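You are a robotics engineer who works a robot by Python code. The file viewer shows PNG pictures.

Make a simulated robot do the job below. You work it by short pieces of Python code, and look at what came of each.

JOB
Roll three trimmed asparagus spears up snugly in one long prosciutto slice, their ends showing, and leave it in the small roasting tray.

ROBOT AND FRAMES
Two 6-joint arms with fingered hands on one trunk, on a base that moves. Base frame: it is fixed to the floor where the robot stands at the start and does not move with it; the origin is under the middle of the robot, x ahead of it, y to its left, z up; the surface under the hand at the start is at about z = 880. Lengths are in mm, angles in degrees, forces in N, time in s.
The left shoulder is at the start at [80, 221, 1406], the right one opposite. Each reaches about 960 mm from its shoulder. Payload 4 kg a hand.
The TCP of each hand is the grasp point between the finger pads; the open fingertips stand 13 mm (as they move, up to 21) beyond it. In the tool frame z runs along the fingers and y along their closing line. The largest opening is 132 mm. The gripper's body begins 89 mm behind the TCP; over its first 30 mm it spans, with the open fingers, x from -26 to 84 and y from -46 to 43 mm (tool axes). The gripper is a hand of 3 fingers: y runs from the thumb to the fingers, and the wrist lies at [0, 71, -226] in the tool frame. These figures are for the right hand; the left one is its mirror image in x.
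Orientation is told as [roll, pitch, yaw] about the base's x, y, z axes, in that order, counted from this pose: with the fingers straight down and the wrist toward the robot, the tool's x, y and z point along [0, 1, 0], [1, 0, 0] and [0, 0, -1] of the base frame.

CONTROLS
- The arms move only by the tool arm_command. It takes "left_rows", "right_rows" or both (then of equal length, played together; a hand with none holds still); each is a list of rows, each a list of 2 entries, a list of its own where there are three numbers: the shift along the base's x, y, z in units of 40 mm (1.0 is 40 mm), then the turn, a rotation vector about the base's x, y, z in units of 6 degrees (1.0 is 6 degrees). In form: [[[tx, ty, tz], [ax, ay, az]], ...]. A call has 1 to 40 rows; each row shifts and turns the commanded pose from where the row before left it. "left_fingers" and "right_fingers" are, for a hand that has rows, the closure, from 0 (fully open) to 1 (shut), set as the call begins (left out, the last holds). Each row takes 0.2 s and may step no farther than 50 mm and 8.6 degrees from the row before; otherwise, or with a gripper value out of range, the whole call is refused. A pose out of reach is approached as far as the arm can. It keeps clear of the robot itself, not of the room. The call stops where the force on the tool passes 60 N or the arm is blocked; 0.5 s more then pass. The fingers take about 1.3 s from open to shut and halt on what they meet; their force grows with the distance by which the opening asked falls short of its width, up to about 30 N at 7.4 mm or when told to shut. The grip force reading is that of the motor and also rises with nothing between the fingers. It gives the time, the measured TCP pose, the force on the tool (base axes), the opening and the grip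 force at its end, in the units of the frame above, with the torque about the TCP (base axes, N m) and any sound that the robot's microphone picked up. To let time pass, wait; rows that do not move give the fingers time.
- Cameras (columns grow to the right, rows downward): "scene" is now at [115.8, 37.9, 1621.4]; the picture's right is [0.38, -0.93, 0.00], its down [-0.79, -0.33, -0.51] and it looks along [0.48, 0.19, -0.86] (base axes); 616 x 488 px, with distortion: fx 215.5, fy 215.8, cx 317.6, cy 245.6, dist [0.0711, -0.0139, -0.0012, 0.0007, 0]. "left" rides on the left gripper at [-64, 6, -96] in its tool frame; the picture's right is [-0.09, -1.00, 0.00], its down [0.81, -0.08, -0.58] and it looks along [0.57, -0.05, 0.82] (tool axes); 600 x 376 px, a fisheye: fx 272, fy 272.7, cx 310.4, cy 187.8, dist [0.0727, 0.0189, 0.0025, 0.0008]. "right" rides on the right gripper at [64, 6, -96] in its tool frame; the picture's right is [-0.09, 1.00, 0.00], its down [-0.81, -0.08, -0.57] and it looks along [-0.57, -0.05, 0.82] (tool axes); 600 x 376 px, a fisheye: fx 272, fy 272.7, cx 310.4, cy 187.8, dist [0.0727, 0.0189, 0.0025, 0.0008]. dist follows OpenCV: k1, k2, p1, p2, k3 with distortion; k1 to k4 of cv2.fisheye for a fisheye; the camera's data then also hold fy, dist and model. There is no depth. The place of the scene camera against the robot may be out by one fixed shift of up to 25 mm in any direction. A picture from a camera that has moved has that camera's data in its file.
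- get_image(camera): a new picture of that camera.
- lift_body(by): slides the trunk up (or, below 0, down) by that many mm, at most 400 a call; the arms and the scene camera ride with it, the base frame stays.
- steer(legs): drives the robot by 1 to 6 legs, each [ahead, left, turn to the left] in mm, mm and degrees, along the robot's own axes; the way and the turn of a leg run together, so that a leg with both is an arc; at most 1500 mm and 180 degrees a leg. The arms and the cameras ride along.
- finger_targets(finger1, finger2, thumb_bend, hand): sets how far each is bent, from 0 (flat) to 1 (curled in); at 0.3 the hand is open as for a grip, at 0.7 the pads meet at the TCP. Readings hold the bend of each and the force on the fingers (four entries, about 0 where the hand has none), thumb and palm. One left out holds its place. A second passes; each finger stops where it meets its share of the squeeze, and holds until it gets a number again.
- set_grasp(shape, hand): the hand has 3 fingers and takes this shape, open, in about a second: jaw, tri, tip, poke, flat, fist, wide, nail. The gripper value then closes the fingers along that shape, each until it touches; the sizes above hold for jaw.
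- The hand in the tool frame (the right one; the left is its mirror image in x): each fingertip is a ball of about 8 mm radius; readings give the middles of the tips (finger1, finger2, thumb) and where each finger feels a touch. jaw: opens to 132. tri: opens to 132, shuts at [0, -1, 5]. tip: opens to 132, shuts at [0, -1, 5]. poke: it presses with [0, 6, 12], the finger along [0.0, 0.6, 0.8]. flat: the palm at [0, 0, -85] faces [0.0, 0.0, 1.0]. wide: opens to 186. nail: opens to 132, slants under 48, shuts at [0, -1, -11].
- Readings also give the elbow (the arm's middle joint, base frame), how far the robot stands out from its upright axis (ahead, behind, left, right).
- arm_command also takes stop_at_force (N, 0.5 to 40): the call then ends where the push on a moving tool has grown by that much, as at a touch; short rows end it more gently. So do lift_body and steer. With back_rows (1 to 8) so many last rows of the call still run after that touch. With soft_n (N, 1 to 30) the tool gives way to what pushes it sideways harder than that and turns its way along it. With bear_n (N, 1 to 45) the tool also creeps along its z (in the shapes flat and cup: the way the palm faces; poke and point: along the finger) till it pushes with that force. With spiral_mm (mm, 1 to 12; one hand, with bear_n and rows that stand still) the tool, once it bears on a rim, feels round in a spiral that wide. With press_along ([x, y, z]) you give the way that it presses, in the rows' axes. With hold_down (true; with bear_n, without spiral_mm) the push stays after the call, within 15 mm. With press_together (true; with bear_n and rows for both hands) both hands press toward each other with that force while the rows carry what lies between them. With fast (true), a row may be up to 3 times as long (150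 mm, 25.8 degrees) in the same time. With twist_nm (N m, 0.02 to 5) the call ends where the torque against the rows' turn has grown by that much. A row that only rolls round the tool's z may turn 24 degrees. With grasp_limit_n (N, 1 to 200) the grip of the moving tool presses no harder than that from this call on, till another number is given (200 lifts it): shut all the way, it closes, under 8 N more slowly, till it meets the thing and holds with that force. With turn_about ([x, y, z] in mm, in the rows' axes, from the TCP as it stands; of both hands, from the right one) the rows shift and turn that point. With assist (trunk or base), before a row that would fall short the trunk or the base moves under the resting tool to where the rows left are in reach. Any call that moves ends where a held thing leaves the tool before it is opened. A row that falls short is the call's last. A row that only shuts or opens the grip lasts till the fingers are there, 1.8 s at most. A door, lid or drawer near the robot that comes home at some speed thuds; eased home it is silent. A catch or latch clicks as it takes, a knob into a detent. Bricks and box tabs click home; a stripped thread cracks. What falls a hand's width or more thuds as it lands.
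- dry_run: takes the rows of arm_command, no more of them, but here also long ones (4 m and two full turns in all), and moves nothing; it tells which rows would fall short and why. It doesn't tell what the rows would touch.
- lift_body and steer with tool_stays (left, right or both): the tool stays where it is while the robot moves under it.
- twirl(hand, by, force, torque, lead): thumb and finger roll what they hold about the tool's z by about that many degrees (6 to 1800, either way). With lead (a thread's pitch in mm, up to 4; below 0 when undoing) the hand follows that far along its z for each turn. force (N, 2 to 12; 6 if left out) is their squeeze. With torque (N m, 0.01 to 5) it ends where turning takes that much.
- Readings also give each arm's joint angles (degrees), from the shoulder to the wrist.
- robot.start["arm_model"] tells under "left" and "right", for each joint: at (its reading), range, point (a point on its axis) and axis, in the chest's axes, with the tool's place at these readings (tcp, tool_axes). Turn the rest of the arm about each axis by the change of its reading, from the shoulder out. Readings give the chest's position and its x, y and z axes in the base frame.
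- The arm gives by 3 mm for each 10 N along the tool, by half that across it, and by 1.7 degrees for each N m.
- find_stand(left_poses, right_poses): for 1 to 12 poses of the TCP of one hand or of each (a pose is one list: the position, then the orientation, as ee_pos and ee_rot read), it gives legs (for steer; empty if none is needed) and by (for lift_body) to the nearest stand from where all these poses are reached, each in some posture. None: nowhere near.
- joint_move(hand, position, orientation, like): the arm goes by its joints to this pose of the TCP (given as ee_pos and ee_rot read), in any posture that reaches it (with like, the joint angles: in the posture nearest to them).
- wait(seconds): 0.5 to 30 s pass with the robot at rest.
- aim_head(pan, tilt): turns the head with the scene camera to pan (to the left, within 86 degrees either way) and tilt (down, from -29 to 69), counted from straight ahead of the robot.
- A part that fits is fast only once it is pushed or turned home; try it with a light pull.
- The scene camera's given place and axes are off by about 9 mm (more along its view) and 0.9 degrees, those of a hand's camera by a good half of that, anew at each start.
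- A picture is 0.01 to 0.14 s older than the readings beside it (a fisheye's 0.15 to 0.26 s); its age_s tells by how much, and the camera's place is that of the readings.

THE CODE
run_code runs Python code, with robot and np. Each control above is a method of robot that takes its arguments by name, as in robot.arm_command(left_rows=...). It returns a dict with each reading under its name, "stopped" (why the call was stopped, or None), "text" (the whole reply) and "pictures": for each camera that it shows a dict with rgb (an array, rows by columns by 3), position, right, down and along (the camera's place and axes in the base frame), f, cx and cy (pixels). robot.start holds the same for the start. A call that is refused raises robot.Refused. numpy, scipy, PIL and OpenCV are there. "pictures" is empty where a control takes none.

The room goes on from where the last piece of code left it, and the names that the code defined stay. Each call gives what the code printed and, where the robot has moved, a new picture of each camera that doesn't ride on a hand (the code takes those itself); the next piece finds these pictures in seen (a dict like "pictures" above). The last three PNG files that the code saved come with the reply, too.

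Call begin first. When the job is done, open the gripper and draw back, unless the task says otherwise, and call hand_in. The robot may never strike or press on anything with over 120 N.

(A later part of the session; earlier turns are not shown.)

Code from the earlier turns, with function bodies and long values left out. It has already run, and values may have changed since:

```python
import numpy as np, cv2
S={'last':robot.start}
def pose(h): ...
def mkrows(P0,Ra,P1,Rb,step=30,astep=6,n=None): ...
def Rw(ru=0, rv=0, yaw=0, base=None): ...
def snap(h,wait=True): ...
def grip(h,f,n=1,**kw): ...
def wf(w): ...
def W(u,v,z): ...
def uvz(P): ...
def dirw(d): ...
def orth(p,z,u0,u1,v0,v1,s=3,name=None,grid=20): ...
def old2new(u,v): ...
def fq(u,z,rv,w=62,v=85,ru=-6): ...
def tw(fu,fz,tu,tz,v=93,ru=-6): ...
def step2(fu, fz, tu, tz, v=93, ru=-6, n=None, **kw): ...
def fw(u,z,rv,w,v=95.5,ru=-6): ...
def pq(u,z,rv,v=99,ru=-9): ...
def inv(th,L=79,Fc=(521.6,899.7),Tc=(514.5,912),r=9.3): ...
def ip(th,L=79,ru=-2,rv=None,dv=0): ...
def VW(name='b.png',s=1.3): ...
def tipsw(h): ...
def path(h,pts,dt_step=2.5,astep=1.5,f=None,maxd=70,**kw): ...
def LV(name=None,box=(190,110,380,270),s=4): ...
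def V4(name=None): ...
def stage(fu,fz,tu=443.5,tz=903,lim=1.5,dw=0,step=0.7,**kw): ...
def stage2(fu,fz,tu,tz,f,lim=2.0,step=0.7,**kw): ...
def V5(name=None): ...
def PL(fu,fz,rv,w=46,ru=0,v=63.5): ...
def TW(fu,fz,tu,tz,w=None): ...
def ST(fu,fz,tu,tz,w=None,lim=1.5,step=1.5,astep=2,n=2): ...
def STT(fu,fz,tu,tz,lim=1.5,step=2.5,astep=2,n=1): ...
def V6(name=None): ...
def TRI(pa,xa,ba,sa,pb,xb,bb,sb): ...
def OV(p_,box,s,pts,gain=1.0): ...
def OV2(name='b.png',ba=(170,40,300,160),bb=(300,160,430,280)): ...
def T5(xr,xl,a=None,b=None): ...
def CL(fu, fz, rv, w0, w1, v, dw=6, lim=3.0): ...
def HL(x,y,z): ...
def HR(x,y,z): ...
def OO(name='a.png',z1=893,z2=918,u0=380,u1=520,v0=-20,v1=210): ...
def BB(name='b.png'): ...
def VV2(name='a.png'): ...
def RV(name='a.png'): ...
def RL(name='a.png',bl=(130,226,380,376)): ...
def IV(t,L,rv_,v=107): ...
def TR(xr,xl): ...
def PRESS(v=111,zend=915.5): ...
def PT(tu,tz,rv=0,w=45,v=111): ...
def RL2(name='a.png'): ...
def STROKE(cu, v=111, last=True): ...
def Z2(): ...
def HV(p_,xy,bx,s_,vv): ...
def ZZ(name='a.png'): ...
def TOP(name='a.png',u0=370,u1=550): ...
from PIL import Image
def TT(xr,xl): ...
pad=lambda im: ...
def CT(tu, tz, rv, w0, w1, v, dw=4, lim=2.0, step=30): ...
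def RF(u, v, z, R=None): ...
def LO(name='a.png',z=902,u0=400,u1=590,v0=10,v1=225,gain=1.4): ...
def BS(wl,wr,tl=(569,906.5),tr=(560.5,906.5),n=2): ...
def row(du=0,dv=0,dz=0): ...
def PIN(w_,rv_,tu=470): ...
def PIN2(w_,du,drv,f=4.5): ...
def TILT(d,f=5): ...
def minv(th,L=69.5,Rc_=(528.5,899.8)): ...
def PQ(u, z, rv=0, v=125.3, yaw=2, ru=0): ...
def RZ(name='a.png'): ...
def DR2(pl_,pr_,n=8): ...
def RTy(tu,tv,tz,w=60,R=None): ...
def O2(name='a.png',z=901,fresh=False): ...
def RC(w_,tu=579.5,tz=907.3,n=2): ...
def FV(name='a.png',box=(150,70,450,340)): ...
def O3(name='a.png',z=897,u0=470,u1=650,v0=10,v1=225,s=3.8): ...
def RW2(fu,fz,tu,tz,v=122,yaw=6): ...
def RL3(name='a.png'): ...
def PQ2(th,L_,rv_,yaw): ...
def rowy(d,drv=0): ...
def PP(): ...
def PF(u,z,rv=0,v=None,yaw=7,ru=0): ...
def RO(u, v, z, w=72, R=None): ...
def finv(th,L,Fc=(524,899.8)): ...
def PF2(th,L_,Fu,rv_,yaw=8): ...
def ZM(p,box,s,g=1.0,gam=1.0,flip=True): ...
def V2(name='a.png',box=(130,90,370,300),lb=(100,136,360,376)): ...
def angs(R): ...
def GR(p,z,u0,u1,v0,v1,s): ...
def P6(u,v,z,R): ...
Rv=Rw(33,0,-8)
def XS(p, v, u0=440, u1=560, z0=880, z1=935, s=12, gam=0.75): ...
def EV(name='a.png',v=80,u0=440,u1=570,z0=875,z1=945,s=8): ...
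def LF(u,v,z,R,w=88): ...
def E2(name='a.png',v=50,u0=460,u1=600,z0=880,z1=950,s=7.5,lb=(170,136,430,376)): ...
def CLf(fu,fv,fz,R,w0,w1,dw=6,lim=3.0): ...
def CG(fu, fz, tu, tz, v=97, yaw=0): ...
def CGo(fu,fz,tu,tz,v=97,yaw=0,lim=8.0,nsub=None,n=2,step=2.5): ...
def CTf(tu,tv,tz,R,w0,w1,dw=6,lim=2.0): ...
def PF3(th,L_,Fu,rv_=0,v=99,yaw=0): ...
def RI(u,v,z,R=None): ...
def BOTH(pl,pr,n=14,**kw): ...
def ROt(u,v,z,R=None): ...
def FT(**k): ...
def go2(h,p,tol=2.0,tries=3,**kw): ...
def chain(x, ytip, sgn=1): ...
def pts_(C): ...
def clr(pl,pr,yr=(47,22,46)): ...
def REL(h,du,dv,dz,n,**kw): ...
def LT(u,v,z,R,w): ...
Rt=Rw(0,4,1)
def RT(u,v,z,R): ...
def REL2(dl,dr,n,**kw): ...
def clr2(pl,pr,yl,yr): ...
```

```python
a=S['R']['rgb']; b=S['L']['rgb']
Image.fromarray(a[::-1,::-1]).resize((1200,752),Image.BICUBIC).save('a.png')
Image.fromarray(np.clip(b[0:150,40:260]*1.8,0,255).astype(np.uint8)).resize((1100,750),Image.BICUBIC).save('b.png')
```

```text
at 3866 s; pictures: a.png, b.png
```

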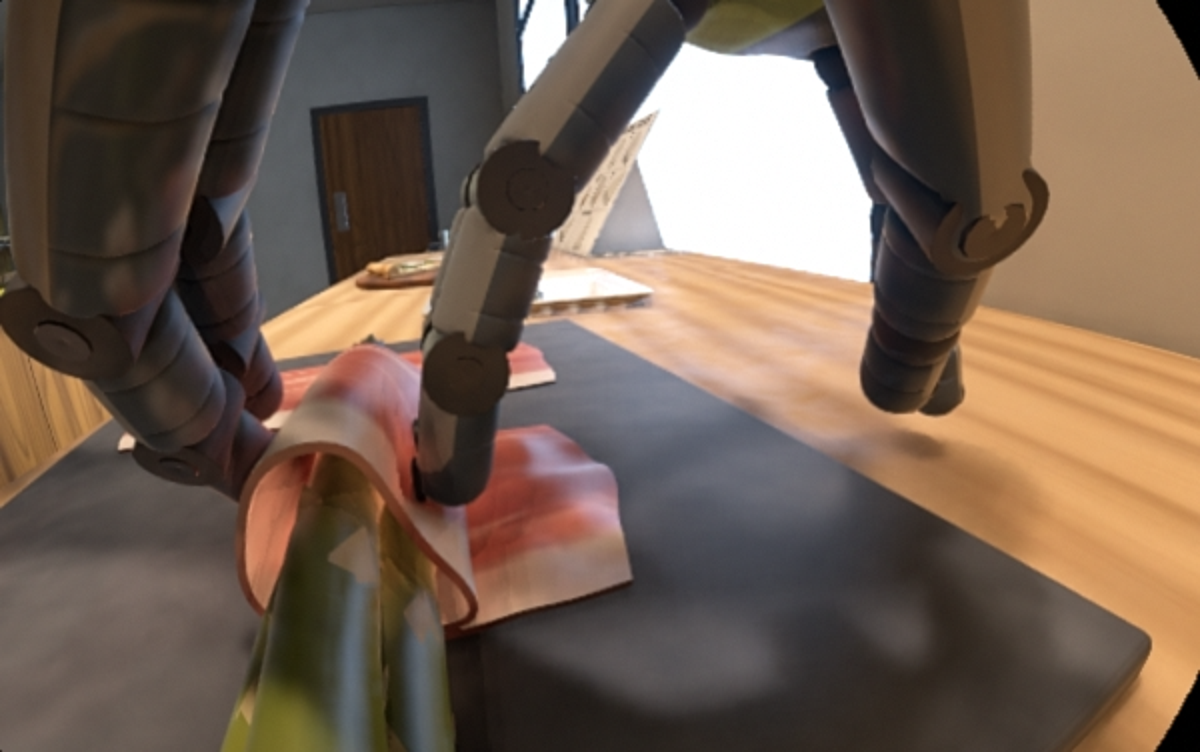

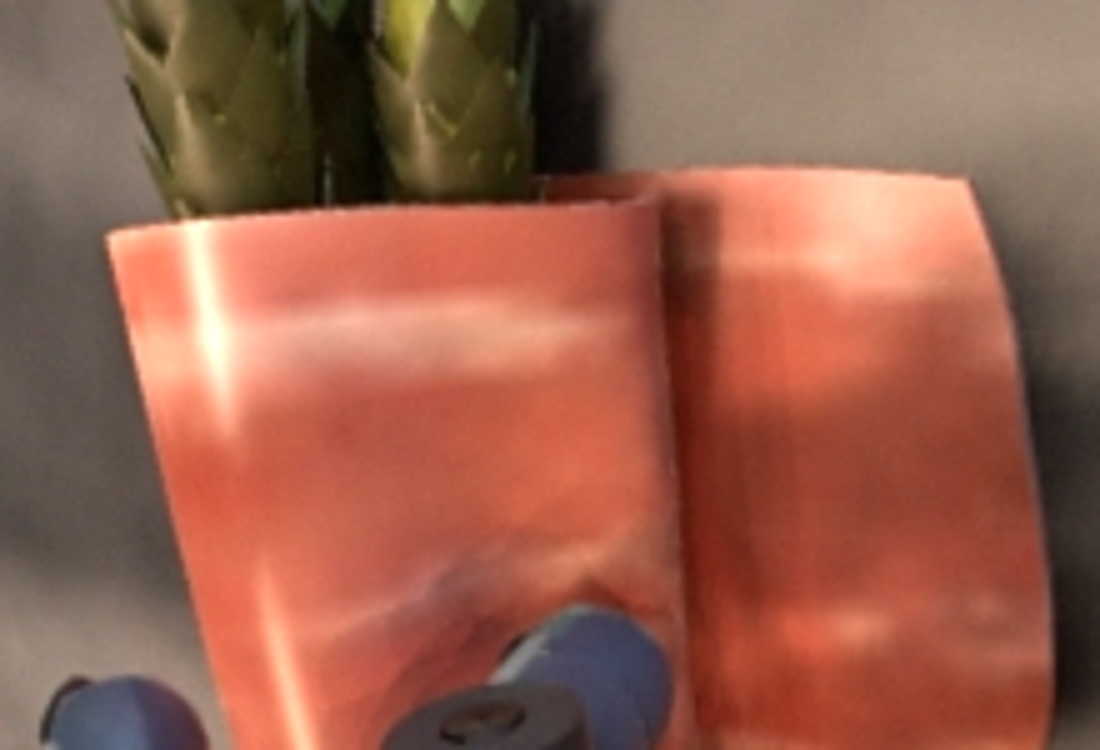

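```python
r=REL2((0,0,0),(-4,0,-1),5)
r=REL2((0,0,0),(-10,0,0),5)
E2('a.png',v=34,u0=480,u1=600,z0=880,z1=960,s=8,lb=(290,110,560,376))
r=REL2((4,0,3),(0,0,0),5)
r=REL2((4,0,10),(0,0,0),4)
E2('b.png',v=34,u0=480,u1=600,z0=880,z1=960,s=8,lb=(290,110,560,376))
```

```text
left uvz [627.1  82.3 914.9] rot [0.1, -3.4, -169.0] F [ 1.2 -0.5  0.7] w 131.6 gf 0.1 ff [0.0, 0.0, 0.0, 0.0, 0.0, 0.0] 
   tips [[552.7, 93.2, 914.1], [551.8, 69.7, 913.8], [700.8, 83.0, 905.6]] q [-2, 9, 0, 99, -10, -72, -164] 
right uvz [574.5  65.8 926.7] rot [-38.0, 0.1, -179.4] F [-0.7 -0.4  0.2] w 122.9 gf 0.1 ff [0.0, 0.0, 0.0, 0.1, 0.0, 0.1] 
   tips [[511.6, 69.4, 916.4], [504.3, 91.2, 929.9], [648.3, 55.7, 923.8]] q [-35, 12, 0, 87, 4, -46, -134] 
left uvz [627.   82.2 914.9] rot [0.1, -3.4, -169.0] F [-0.1  0.4  0.3] w 131.9 gf 0.1 ff [0.0, 0.0, 0.0, 0.0, 0.0, 0.0] 
   tips [[552.6, 93.1, 914.1], [552.7, 69.6, 913.9], [700.6, 82.9, 905.6]] q [-2, 9, 0, 99, -10, -72, -164] 
right uvz [565.3  66.6 927.3] rot [-38.0, 0.1, -179.4] F [-0.2  0.6  0.7] w 122.3 gf 0.1 ff [0.0, 0.1, 0.1, 0.0, 0.0, 0.1] 
   tips [[502.8, 70.7, 917.0], [495.1, 92.0, 930.5], [639.1, 56.5, 924.4]] q [-36, 11, 0, 89, 3, -47, -134] 
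left uvz [631.   80.8 916.5] rot [0.1, -3.4, -169.0] F [ 0.4 -0.7 -1.1] w 131.9 gf 0.1 ff [0.0, 0.0, 0.1, 0.0, 0.0, 0.1] 
   tips [[556.6, 91.8, 915.7], [556.7, 68.3, 915.5], [704.7, 81.6, 907.2]] q [-2, 9, 0, 98, -10, -72, -164] 
right uvz [565.2  66.5 927.1] rot [-38.0, 0.1, -179.4] F [-0.1  0.1 -0.2] w 122.2 gf 0.0 ff [0.0, 0.0, 0.0, 0.1, 0.0, 0.0] 
   tips [[502.7, 70.6, 916.8], [495.0, 91.9, 930.3], [638.9, 56.4, 924.2]] q [-36, 11, 0, 89, 3, -47, -134] 
left uvz [634.2  81.4 926.2] rot [0.1, -3.4, -169.0] F [ 0.   0.7 -0.1] w 131.9 gf 0.1 ff [0.0, 0.0, 0.1, 0.1, 0.0, 0.0] 
   tips [[559.9, 92.4, 925.4], [560.0, 68.9, 925.2], [707.9, 82.2, 916.9]] q [-2, 10, 0, 99, -9, -74, -165] 
right uvz [565.2  66.5 927.1] rot [-38.0, 0.1, -179.4] F [0.5 0.6 0.1] w 122.2 gf 0.0 ff [0.0, 0.0, 0.0, 0.1, 0.0, 0.1] 
   tips [[502.7, 70.6, 916.8], [495.0, 91.9, 930.3], [638.9, 56.4, 924.2]] q [-36, 11, 0, 89, 3, -47, -134]
at 3873 s; pictures: scene, a.png, b.png
```

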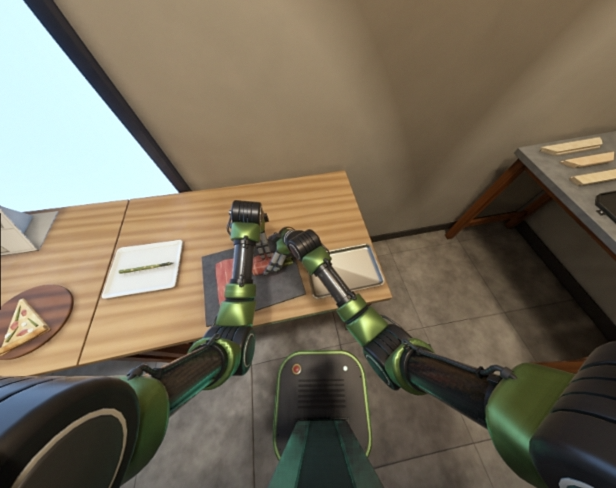

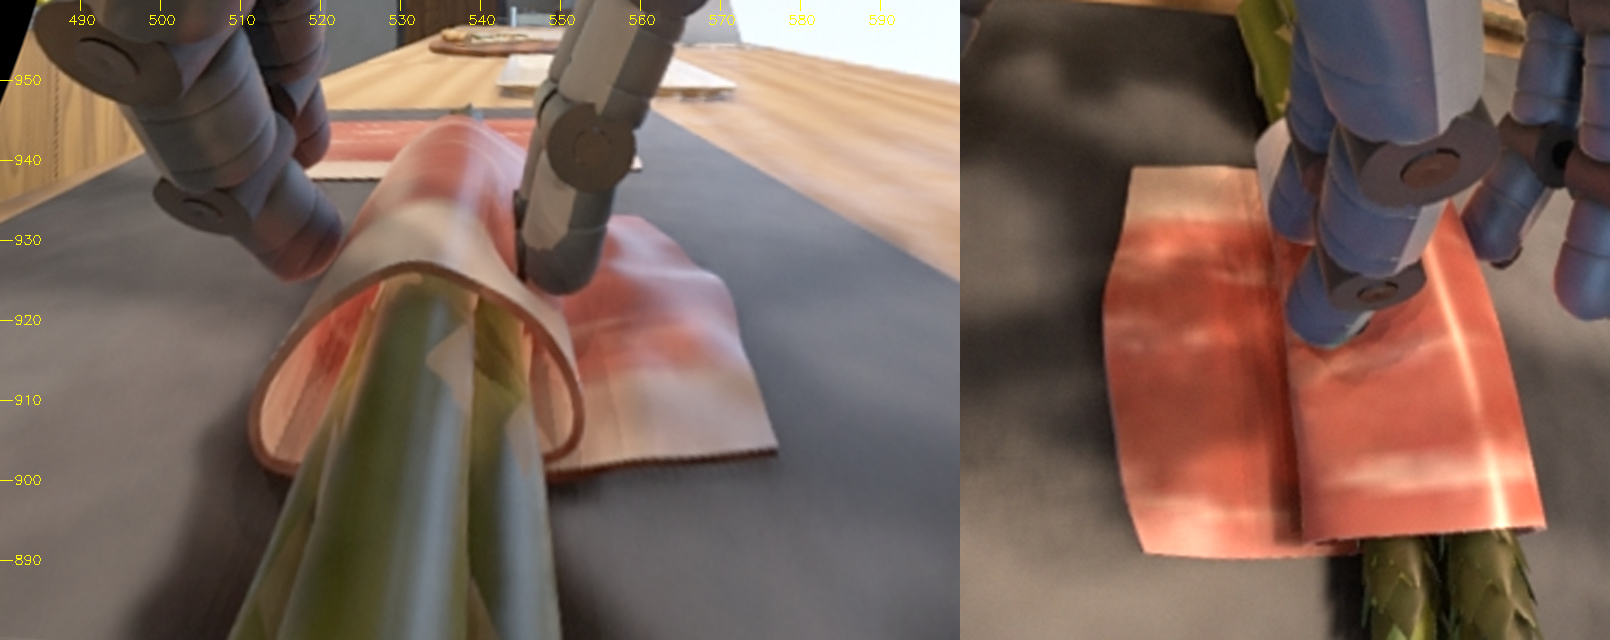

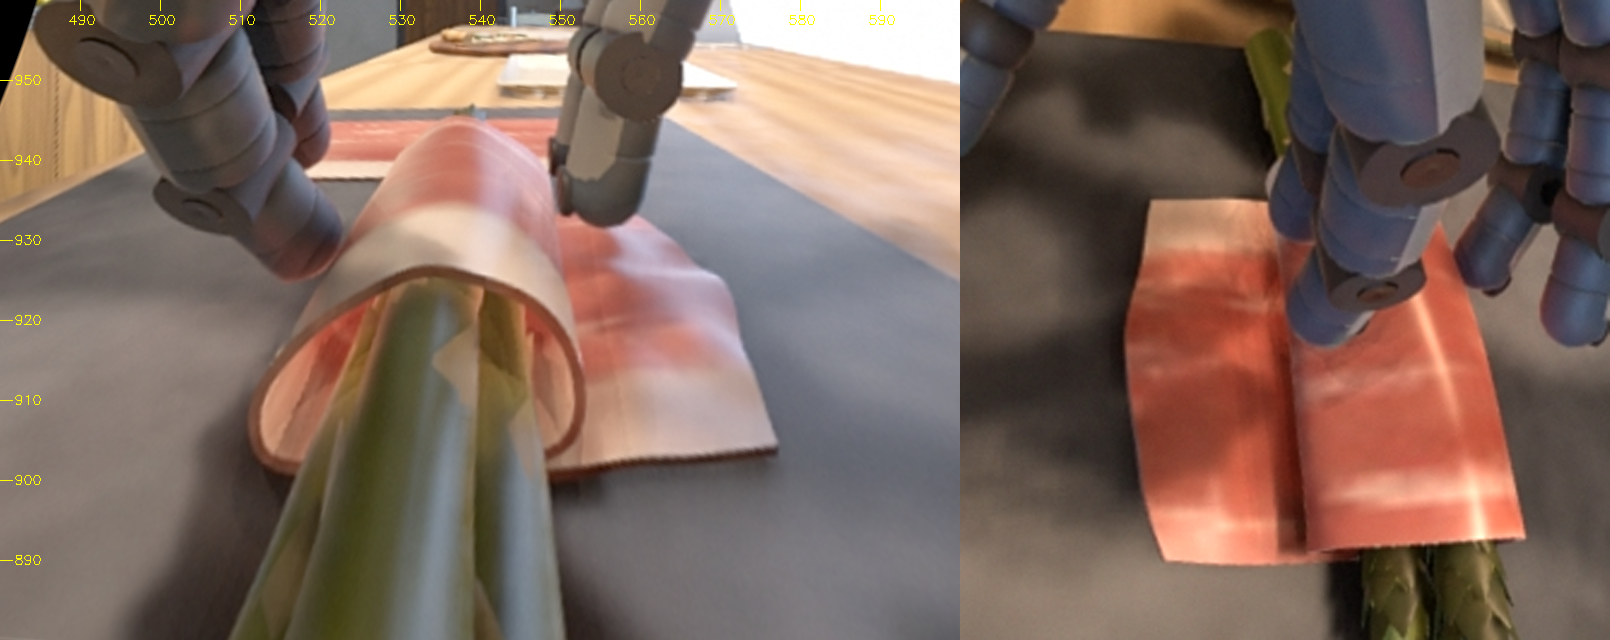

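```python
r=REL2((0,0,30),(-12,0,14),8)
r=REL('right',0,-100,0,18)
r=FT(finger1=0.3)
r=path('right',[(530,-45,936,Rv)],dt_step=4,astep=2)
r=grip('left',wf(100),n=2)
r=path('left',[(570,80,960,Rt),(515,80,955,Rt)],dt_step=5,astep=2)
E2('a.png',v=34,u0=480,u1=600,z0=880,z1=960,s=8,lb=(120,110,420,376)); O3('c.png',z=903,u0=460,u1=620,v0=-40,v1=170,s=3.6)
```

```text
left uvz [634.8  81.5 958.8] rot [0.1, -3.4, -169.0] F [-1.1 -0.7 -0.4] w 131.9 gf 0.1 ff [0.0, 0.1, 0.1, 0.0, 0.1, 0.0] 
   tips [[560.4, 92.5, 958.0], [560.5, 69.0, 957.8], [708.5, 82.3, 949.5]] q [-2, 11, 0, 102, -9, -78, -166] 
right uvz [551.2  65.3 941.1] rot [-38.0, 0.1, -179.4] F [-0.9 -1.2 -0.1] w 122.2 gf 0.1 ff [0.0, 0.1, 0.0, 0.0, 0.0, 0.0] 
   tips [[488.7, 69.4, 930.8], [481.0, 90.8, 944.3], [625.0, 55.2, 938.2]] q [-36, 9, 0, 94, 2, -50, -133] 
right uvz [551.6 -35.6 940.4] rot [-38.0, 0.1, -179.4] F [-0.8  0.8 -0.6] w 122.2 gf 0.0 ff [0.1, 0.0, 0.0, 0.0, 0.0, 0.0] 
   tips [[489.1, -31.4, 930.1], [481.5, -10.1, 943.6], [625.4, -45.6, 937.5]] q [-24, 5, 0, 99, 16, -53, -148] 
right uvz [551.6 -35.6 940.4] rot [-38.0, 0.1, -179.4] F [-0.4 -0.  -0.9] w 132.9 gf 0.2 ff [0.0, 0.1, 0.0, 0.0, 0.0, 0.0] 
   tips [[480.0, -29.4, 928.9], [481.5, -10.1, 943.6], [625.4, -45.6, 937.5]] q [-24, 5, 0, 99, 15, -53, -148] 
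right uvz [529.4 -44.8 934.9] rot [-33.3, 0.0, -177.7] F [ 0.8 -0.1  0.1] w 133.9 gf 0.1 ff [0.0, 0.0, 0.0, 0.0, 0.0, 0.0] 
   tips [[454.7, -41.2, 923.3], [458.5, -21.2, 937.1], [603.4, -52.9, 931.6]] q [-24, 2, 0, 103, 12, -56, -150] 
left uvz [516.6  79.7 954.6] rot [0.0, -3.8, -168.5] F [ 0.6 -0.2  0.2] w 100.0 gf 0.0 ff [0.0, 0.1, 0.0, 0.0, 0.0, 0.0] 
   tips [[457.6, 90.6, 953.1], [458.2, 66.8, 952.1], [574.7, 80.9, 946.0]] q [-8, -5, 0, 121, -13, -82, -161]
at 3894 s; pictures: scene, a.png, c.png
```

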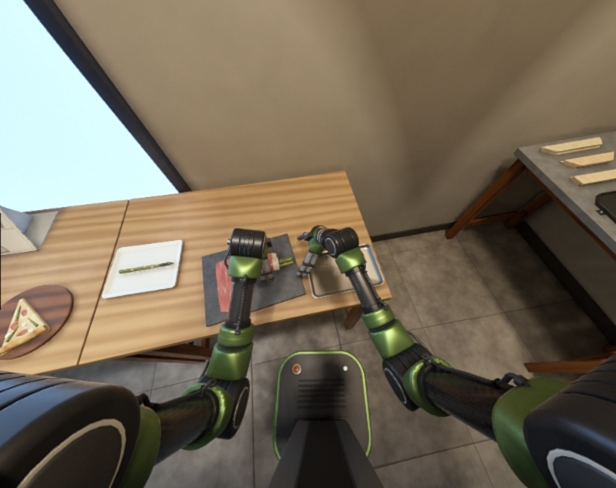

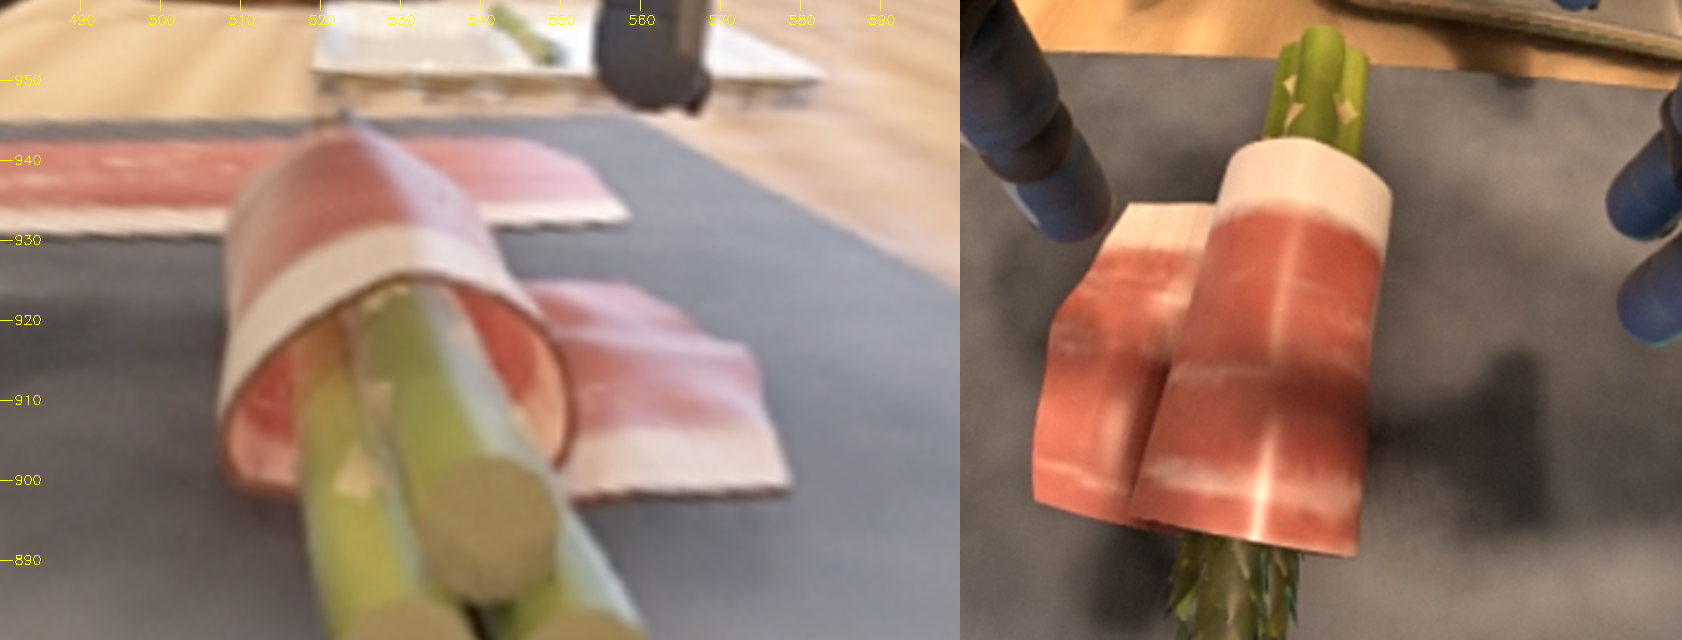

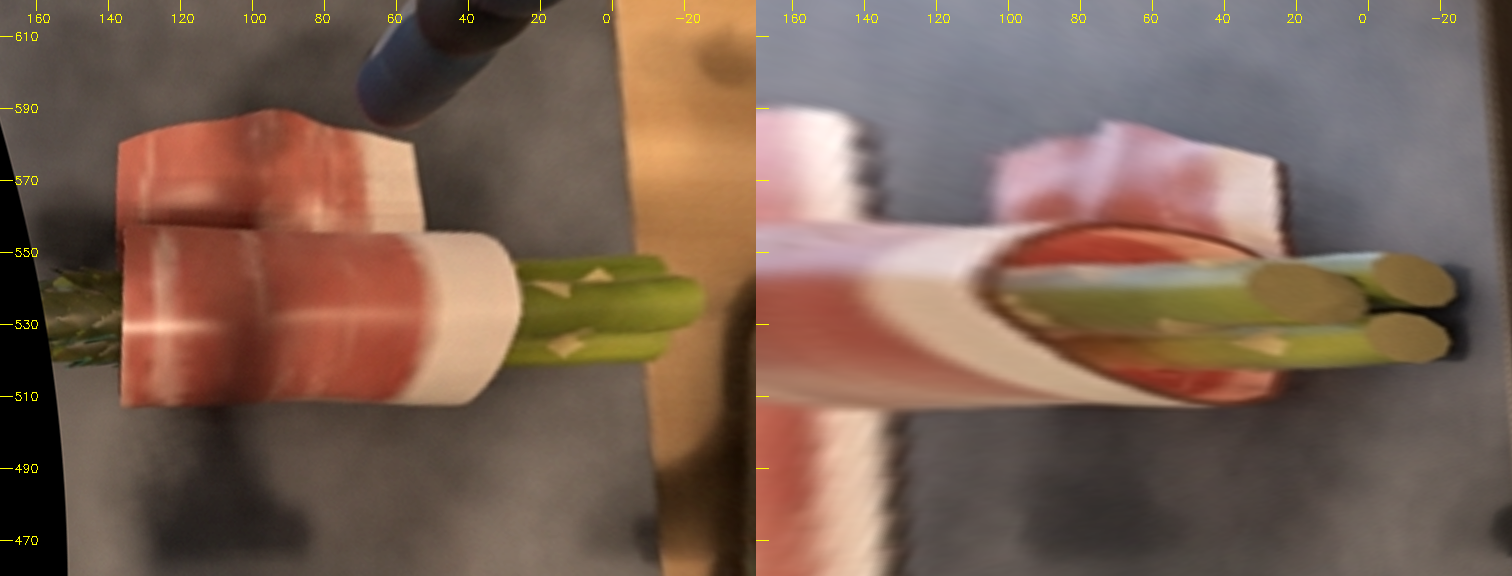

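```python
r=path('left',[LT(573,77,920,Rt,100)],dt_step=3)
r=path('left',[LT(572,77,905.5,Rt,100)],dt_step=1.5,stop_at_force=2.5); print(r['stopped'])
r=REL('left',-14,0,0,9)
E2('a.png',v=34,u0=480,u1=600,z0=880,z1=960,s=8,lb=(120,110,420,376))
r=REL('left',-10,0,0,8)
E2('b.png',v=34,u0=480,u1=600,z0=880,z1=960,s=8,lb=(120,110,420,376)); O3('c.png',z=903,u0=460,u1=620,v0=-40,v1=170,s=3.6)
```

```text
left uvz [513.8  76.4 928.6] rot [-0.1, -4.0, -168.4] F [-0.  -0.2  0.5] w 100.0 gf 0.1 ff [0.1, 0.1, 0.0, 0.1, 0.0, 0.0] 
   tips [[454.9, 87.3, 927.3], [455.4, 63.5, 926.3], [571.9, 77.7, 919.8]] q [-9, -6, 0, 118, -13, -78, -159] 
left uvz [513.2  75.3 913.4] rot [-0.1, -4.0, -168.4] F [0.4 0.  0.5] w 100.0 gf 0.2 ff [0.0, 0.0, 0.1, 0.1, 0.0, 0.0] 
   tips [[454.2, 86.2, 912.1], [454.8, 62.4, 911.1], [571.3, 76.6, 904.6]] q [-8, -7, 0, 116, -13, -75, -158] 
None
left uvz [499.2  77.5 914.4] rot [0.0, -3.8, -168.4] F [-0.6  0.7  0. ] w 100.0 gf 0.1 ff [0.1, 0.1, 0.0, 0.0, 0.0, 0.1] 
   tips [[440.2, 88.4, 912.9], [440.8, 64.6, 911.9], [557.3, 78.8, 905.8]] q [-9, -9, 0, 118, -14, -75, -158] 
left uvz [488.8  75.9 912.2] rot [0.0, -3.9, -168.5] F [ 1.6 -0.3  0.3] w 101.5 gf 0.1 ff [0.0, 0.2, 0.0, 0.1, 0.0, 0.1] 
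   tips [[429.9, 86.9, 910.8], [430.4, 63.1, 909.8], [546.9, 77.2, 903.5]] q [-10, -10, 0, 119, -14, -75, -157]
at 3904 s; pictures: scene, a.png, b.png, c.png
```

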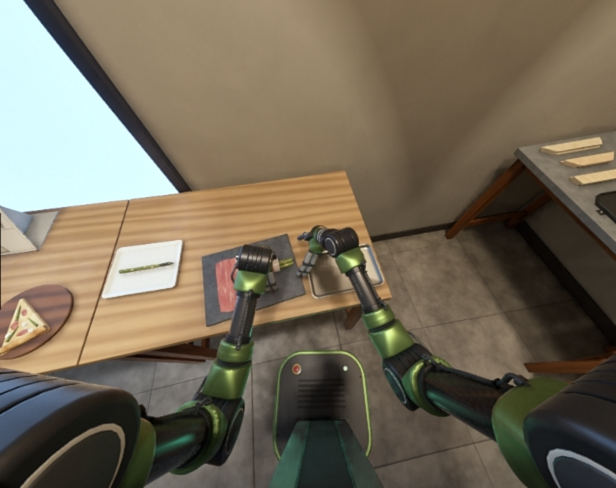

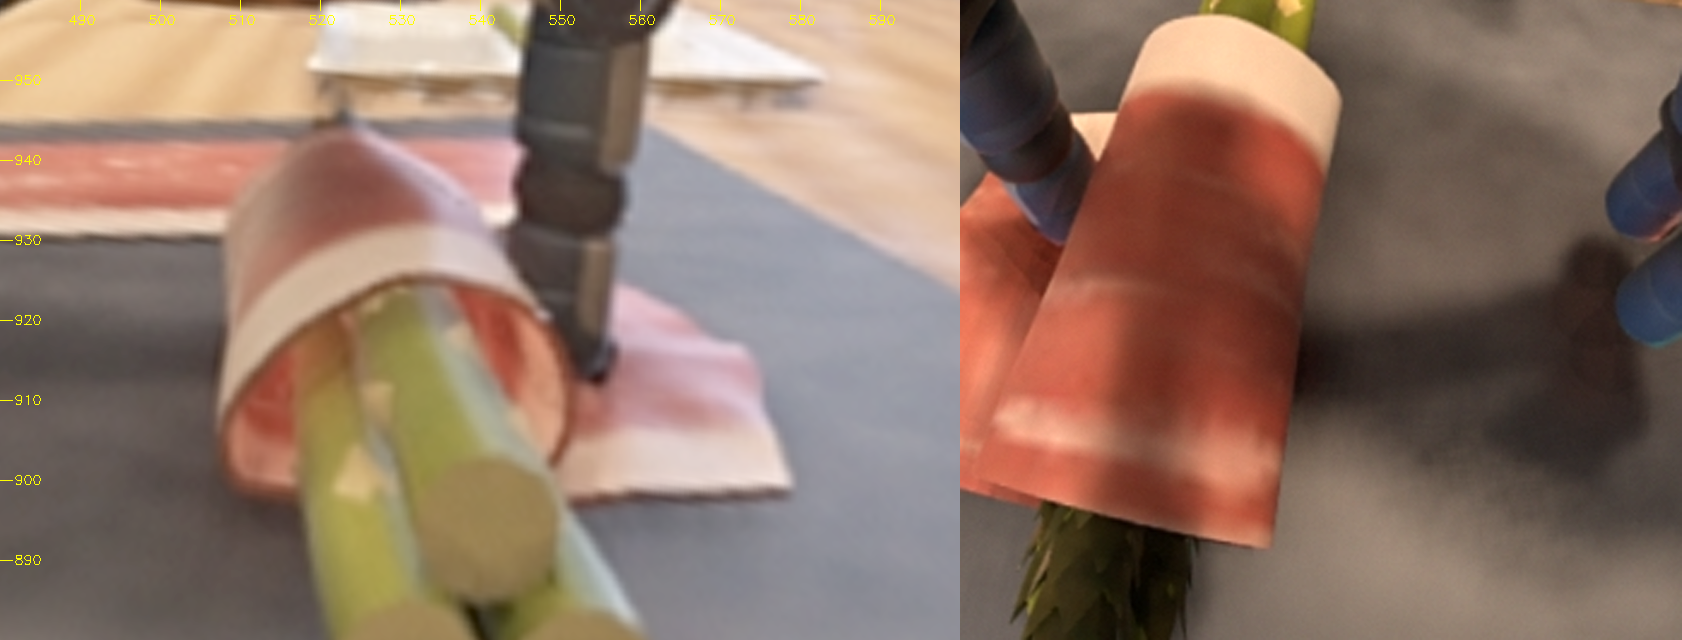

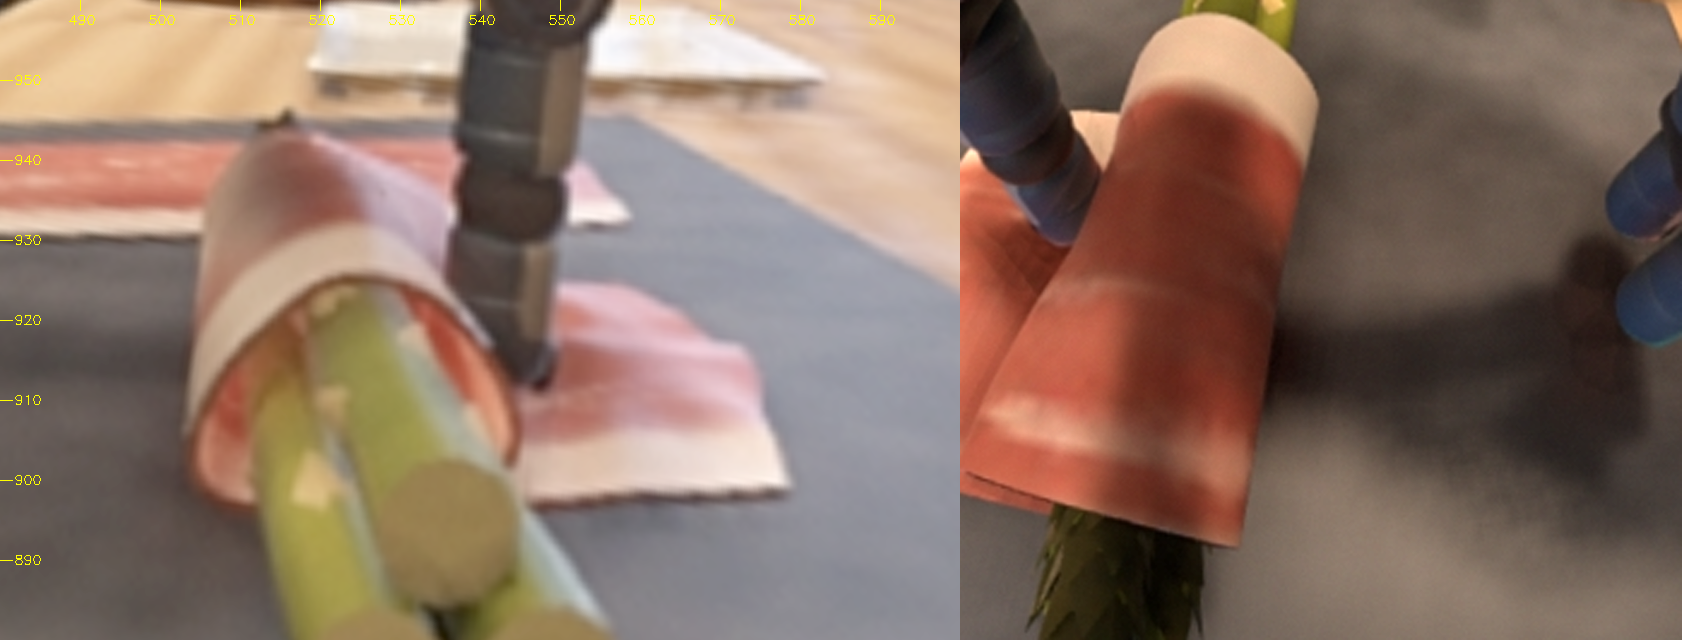

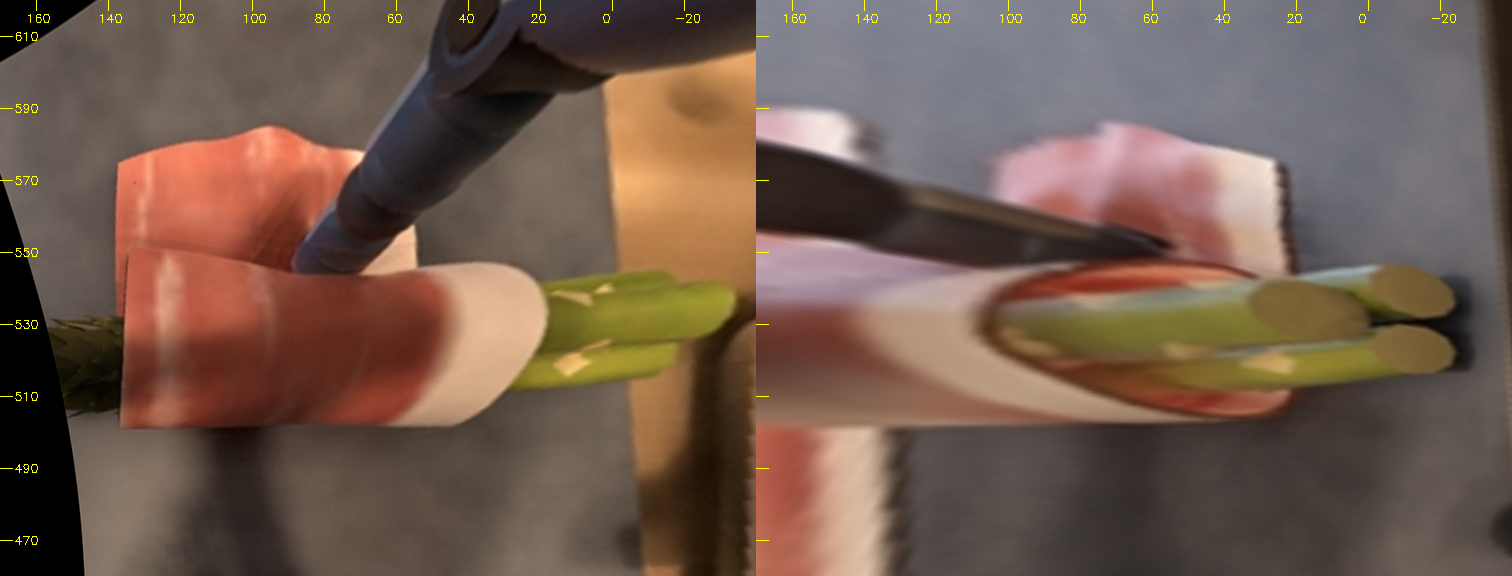

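```python
Rp=Rw(32,-3,-8)
pA=ROt(582,-35,930,Rp); pB=ROt(582,90,925,Rp); pC=ROt(581,90,900.5,Rp)
for p in (pA,pB,pC):
    print(np.round(p[:3],0),np.round([uvz(W(*p[:3])+Rp@np.array(t)) for t in S['last']['right_fingertips']],0).tolist())
rows=[];a,Ra=pose('right')
for p in (pA,pB,pC):
    rows+=mkrows(a,Ra,W(*p[:3]),p[3],30,8); a,Ra=W(*p[:3]),p[3]
print(robot.dry_run(right_rows=rows)['text'][:300])
pl=(*uvz(pose('left')[0]),pose('left')[1])
for p in (pA,pB,pC): print(clr2(pl,p,58,(74,74,74)))
```

```text
[656. -38. 945.] [[582.0, -35.0, 930.0], [585.0, -15.0, 943.0], [730.0, -46.0, 946.0]]
[656.  87. 940.] [[582.0, 90.0, 925.0], [585.0, 110.0, 938.0], [730.0, 79.0, 941.0]]
[655.  87. 916.] [[581.0, 90.0, 900.0], [584.0, 110.0, 914.0], [729.0, 79.0, 916.0]]
every row is in reach
right fingertips at the last pose, as now bent (base frame): [[528.0, 260.0, 903.0], [527.0, 280.0, 916.0], [676.0, 277.0, 919.0]]
[115.  95. 209.]
[ 16.  29. 145.]
[ 18.  18. 134.]
at 3904 s; pictures: scene
```

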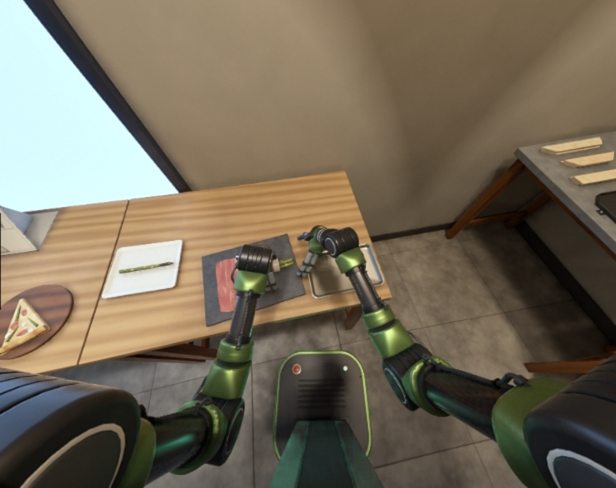

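```python
r=path('right',[ROt(515,-42,935,Rv),ROt(570,-38,935,Rp),ROt(600,-35,932,Rp)],dt_step=5,astep=2)
r=path('right',[ROt(600,30,928,Rp),ROt(600,90,920,Rp),ROt(582,90,912,Rp)],dt_step=4,stop_at_force=3); print(r['stopped'])
E2('a.png',v=34,u0=480,u1=620,z0=880,z1=970,s=7,lb=(60,80,400,376))
```

```text
right uvz [674.7 -38.2 947.7] rot [-31.6, 3.0, -177.1] F [-0.9  0.2 -0.6] w 133.9 gf 0.1 ff [0.0, 0.0, 0.1, 0.1, 0.0, 0.0] 
   tips [[600.7, -35.9, 932.4], [603.6, -15.3, 945.7], [748.9, -45.7, 948.3]] q [-23, 24, 0, 76, 14, -49, -155] 
right uvz [657.   88.4 928.6] rot [-32.2, 3.0, -177.6] F [0.8 0.6 0.7] w 133.9 gf 0.0 ff [0.0, 0.1, 0.0, 0.0, 0.0, 0.0] 
   tips [[583.0, 91.5, 913.3], [586.1, 111.9, 926.7], [731.1, 80.3, 929.2]] q [-36, 27, 0, 67, 0, -42, -137] 
None
at 3919 s; pictures: scene, a.png
```

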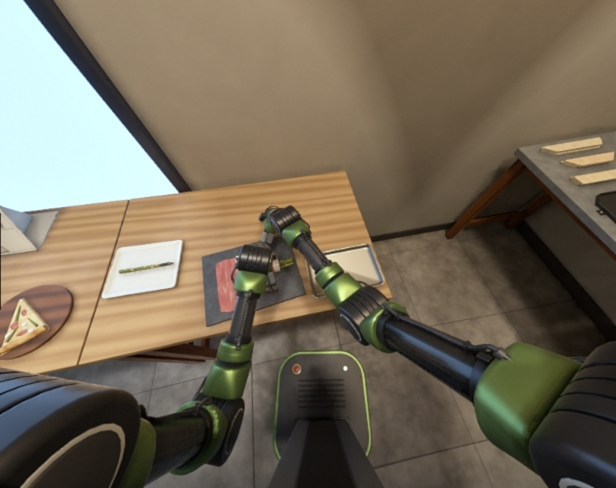

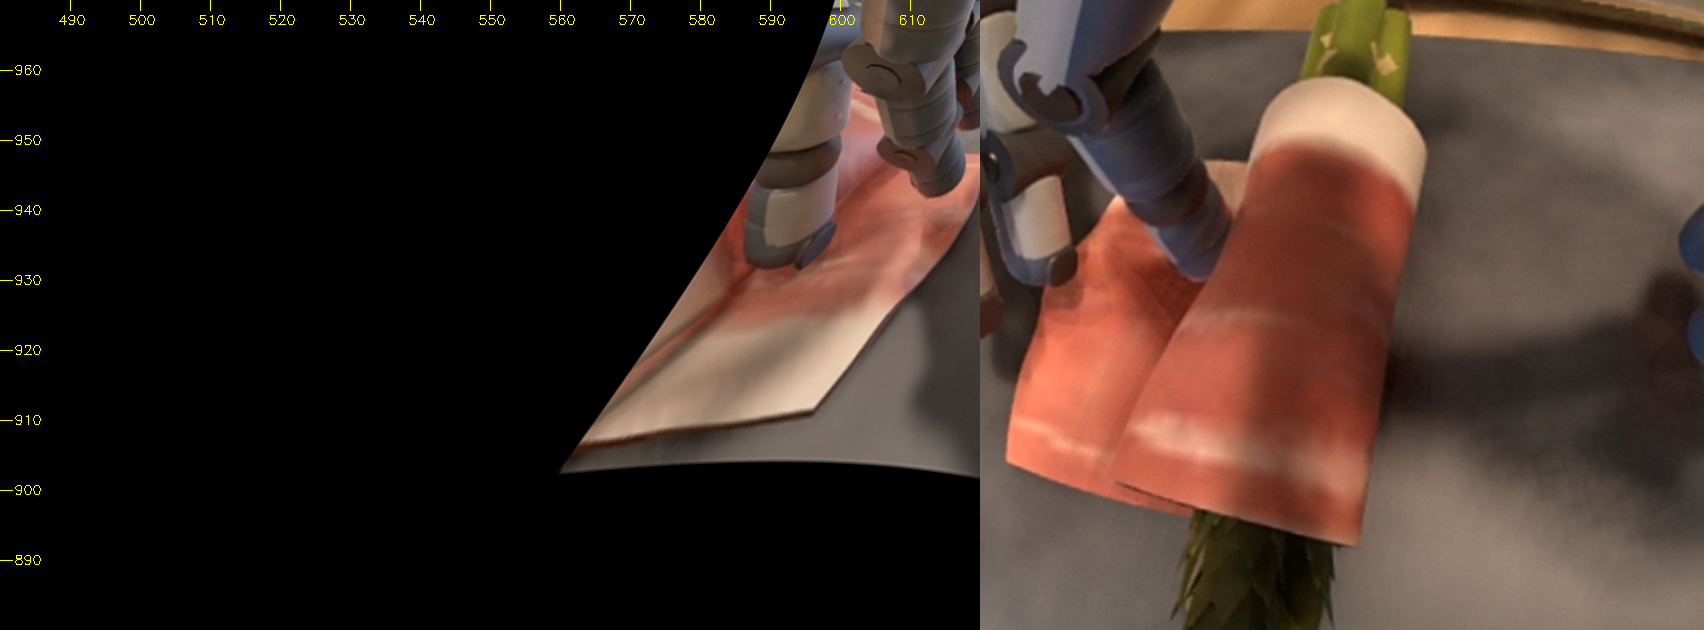

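```python
r=REL('right',-7,-2,-4,4)
r=REL('right',0,0,-11,10,stop_at_force=3)
print(r['right_ft_force'])
def LV(name='a.png',box=(60,80,420,376),s=3.0):
    b=snap('left',False); S['L']=b; Image.fromarray(OV(b,box,s,[],1.5)).save(name)
LV()
```

```text
right uvz [649.9  87.7 923.4] rot [-32.2, 3.0, -177.6] F [-0.1 -0.4  0.1] w 133.9 gf 0.0 ff [0.0, 0.0, 0.1, 0.0, 0.0, 0.0] 
   tips [[576.0, 90.8, 908.1], [579.1, 111.2, 921.5], [724.0, 79.6, 924.0]] q [-36, 26, 0, 68, -1, -42, -137] 
right uvz [650.9  86.1 915. ] rot [-32.2, 2.9, -177.7] F [-0.4  0.1  1.1] w 134.2 gf 0.1 ff [0.1, 0.0, 0.0, 0.0, 0.1, 0.0] 
   tips [[576.9, 89.4, 899.8], [580.0, 109.7, 913.3], [724.9, 77.9, 915.5]] q [-36, 26, 0, 67, 0, -41, -137] STOP stopped in row 10 (right hand): the force on the tool changed by as much as was asked; the commanded pose now lies on the row's line, as far along as the tool got
stopped in row 10 (right hand): the force on the tool changed by as much as was asked; the commanded pose now lies on the row's line, as far along as the tool got
[-0.4, 0.0, 1.1]
at 3923 s; pictures: scene, a.png
```

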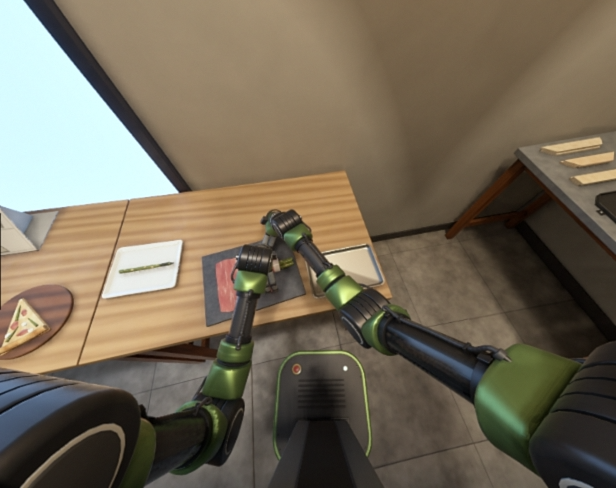

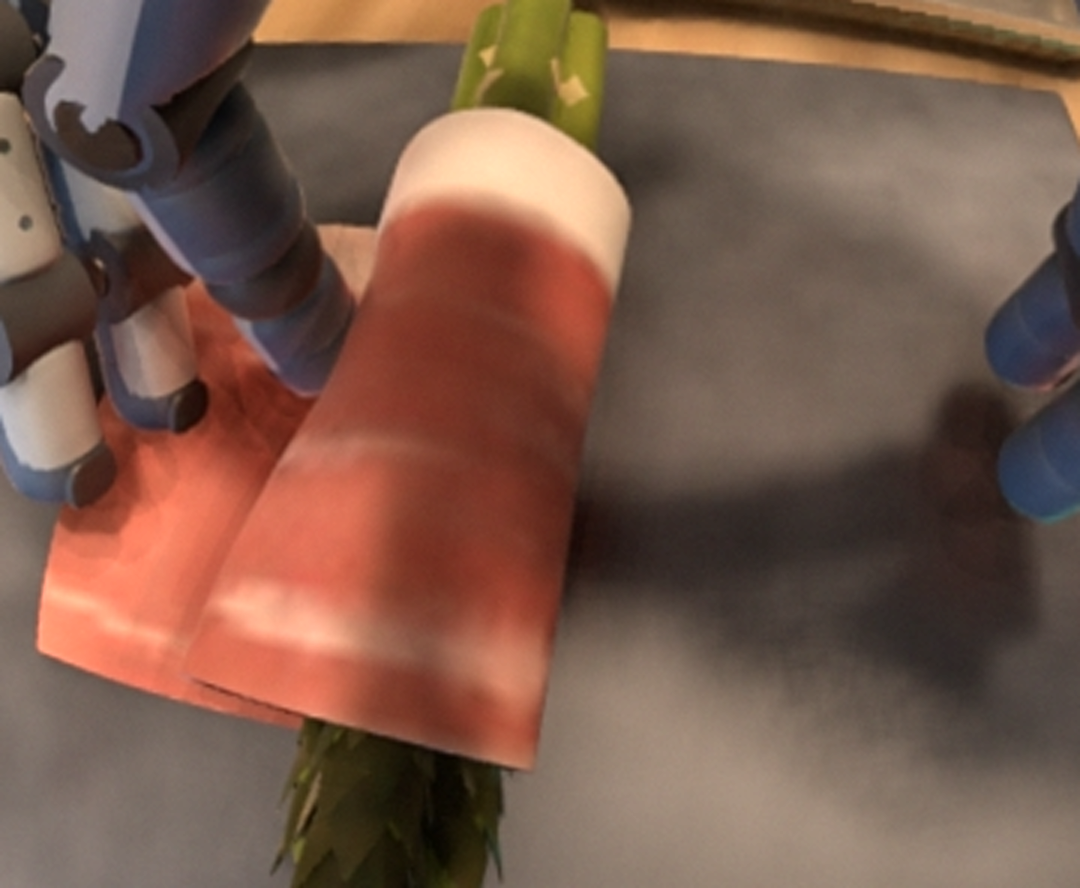

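```python
r=REL2((0,0,0.5),(0,0,-1.5),2)
for i in range(2):
    r=REL2((-5,0,0),(0,0,0),4)
LV('a.png'); O3('c.png',z=903,u0=450,u1=610,v0=-40,v1=170,s=3.6)
```

```text
left uvz [488.4  76.1 912.4] rot [0.1, -3.9, -168.4] F [ 0.4 -0.5  0.1] w 99.0 gf 0.1 ff [0.1, 0.0, 0.1, 0.1, 0.0, 0.1] 
   tips [[429.5, 87.0, 911.0], [430.1, 63.2, 910.0], [547.1, 76.6, 905.2]] q [-10, -10, 0, 119, -14, -75, -157] 
right uvz [650.8  85.6 914.9] rot [-32.2, 2.8, -177.7] F [1.4 0.4 2.9] w 134.3 gf 0.0 ff [0.0, 0.0, 0.1, 0.0, 0.0, 0.1] 
   tips [[576.7, 88.9, 899.8], [579.9, 109.2, 913.3], [724.8, 77.4, 915.2]] q [-36, 26, 0, 67, 0, -41, -137] 
left uvz [484.7  77.1 912.4] rot [0.1, -3.8, -168.5] F [ 0.5 -0.2 -1.3] w 101.1 gf 0.1 ff [0.0, 0.0, 0.0, 0.0, 0.0, 0.0] 
   tips [[425.7, 88.1, 910.9], [426.3, 64.3, 909.9], [544.1, 77.5, 905.2]] q [-11, -11, 0, 120, -14, -75, -156] 
right uvz [650.9  85.6 914.9] rot [-32.2, 2.7, -177.8] F [0.1 0.8 3.7] w 134.3 gf 0.0 ff [0.1, 0.0, 0.0, 0.0, 0.0, 0.0] 
   tips [[576.8, 89.0, 899.9], [580.1, 109.3, 913.4], [724.9, 77.2, 915.1]] q [-36, 26, 0, 67, 0, -41, -137] 
left uvz [480.2  77.3 913. ] rot [0.1, -3.8, -168.5] F [ 1.3 -0.6 -0.4] w 100.7 gf 0.0 ff [0.0, 0.1, 0.0, 0.0, 0.1, 0.0] 
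   tips [[421.3, 88.3, 911.5], [421.8, 64.5, 910.5], [539.7, 77.7, 905.8]] q [-11, -12, 0, 120, -15, -75, -156] 
right uvz [650.9  85.5 914.9] rot [-32.3, 2.7, -177.8] F [0.4 1.4 3.2] w 134.8 gf 0.1 ff [0.1, 0.0, 0.0, 0.0, 0.1, 0.0] 
   tips [[576.8, 88.9, 899.9], [580.0, 109.2, 913.4], [724.9, 77.1, 915.1]] q [-36, 26, 0, 67, 0, -41, -137]
at 3928 s; pictures: scene, a.png, c.png
```

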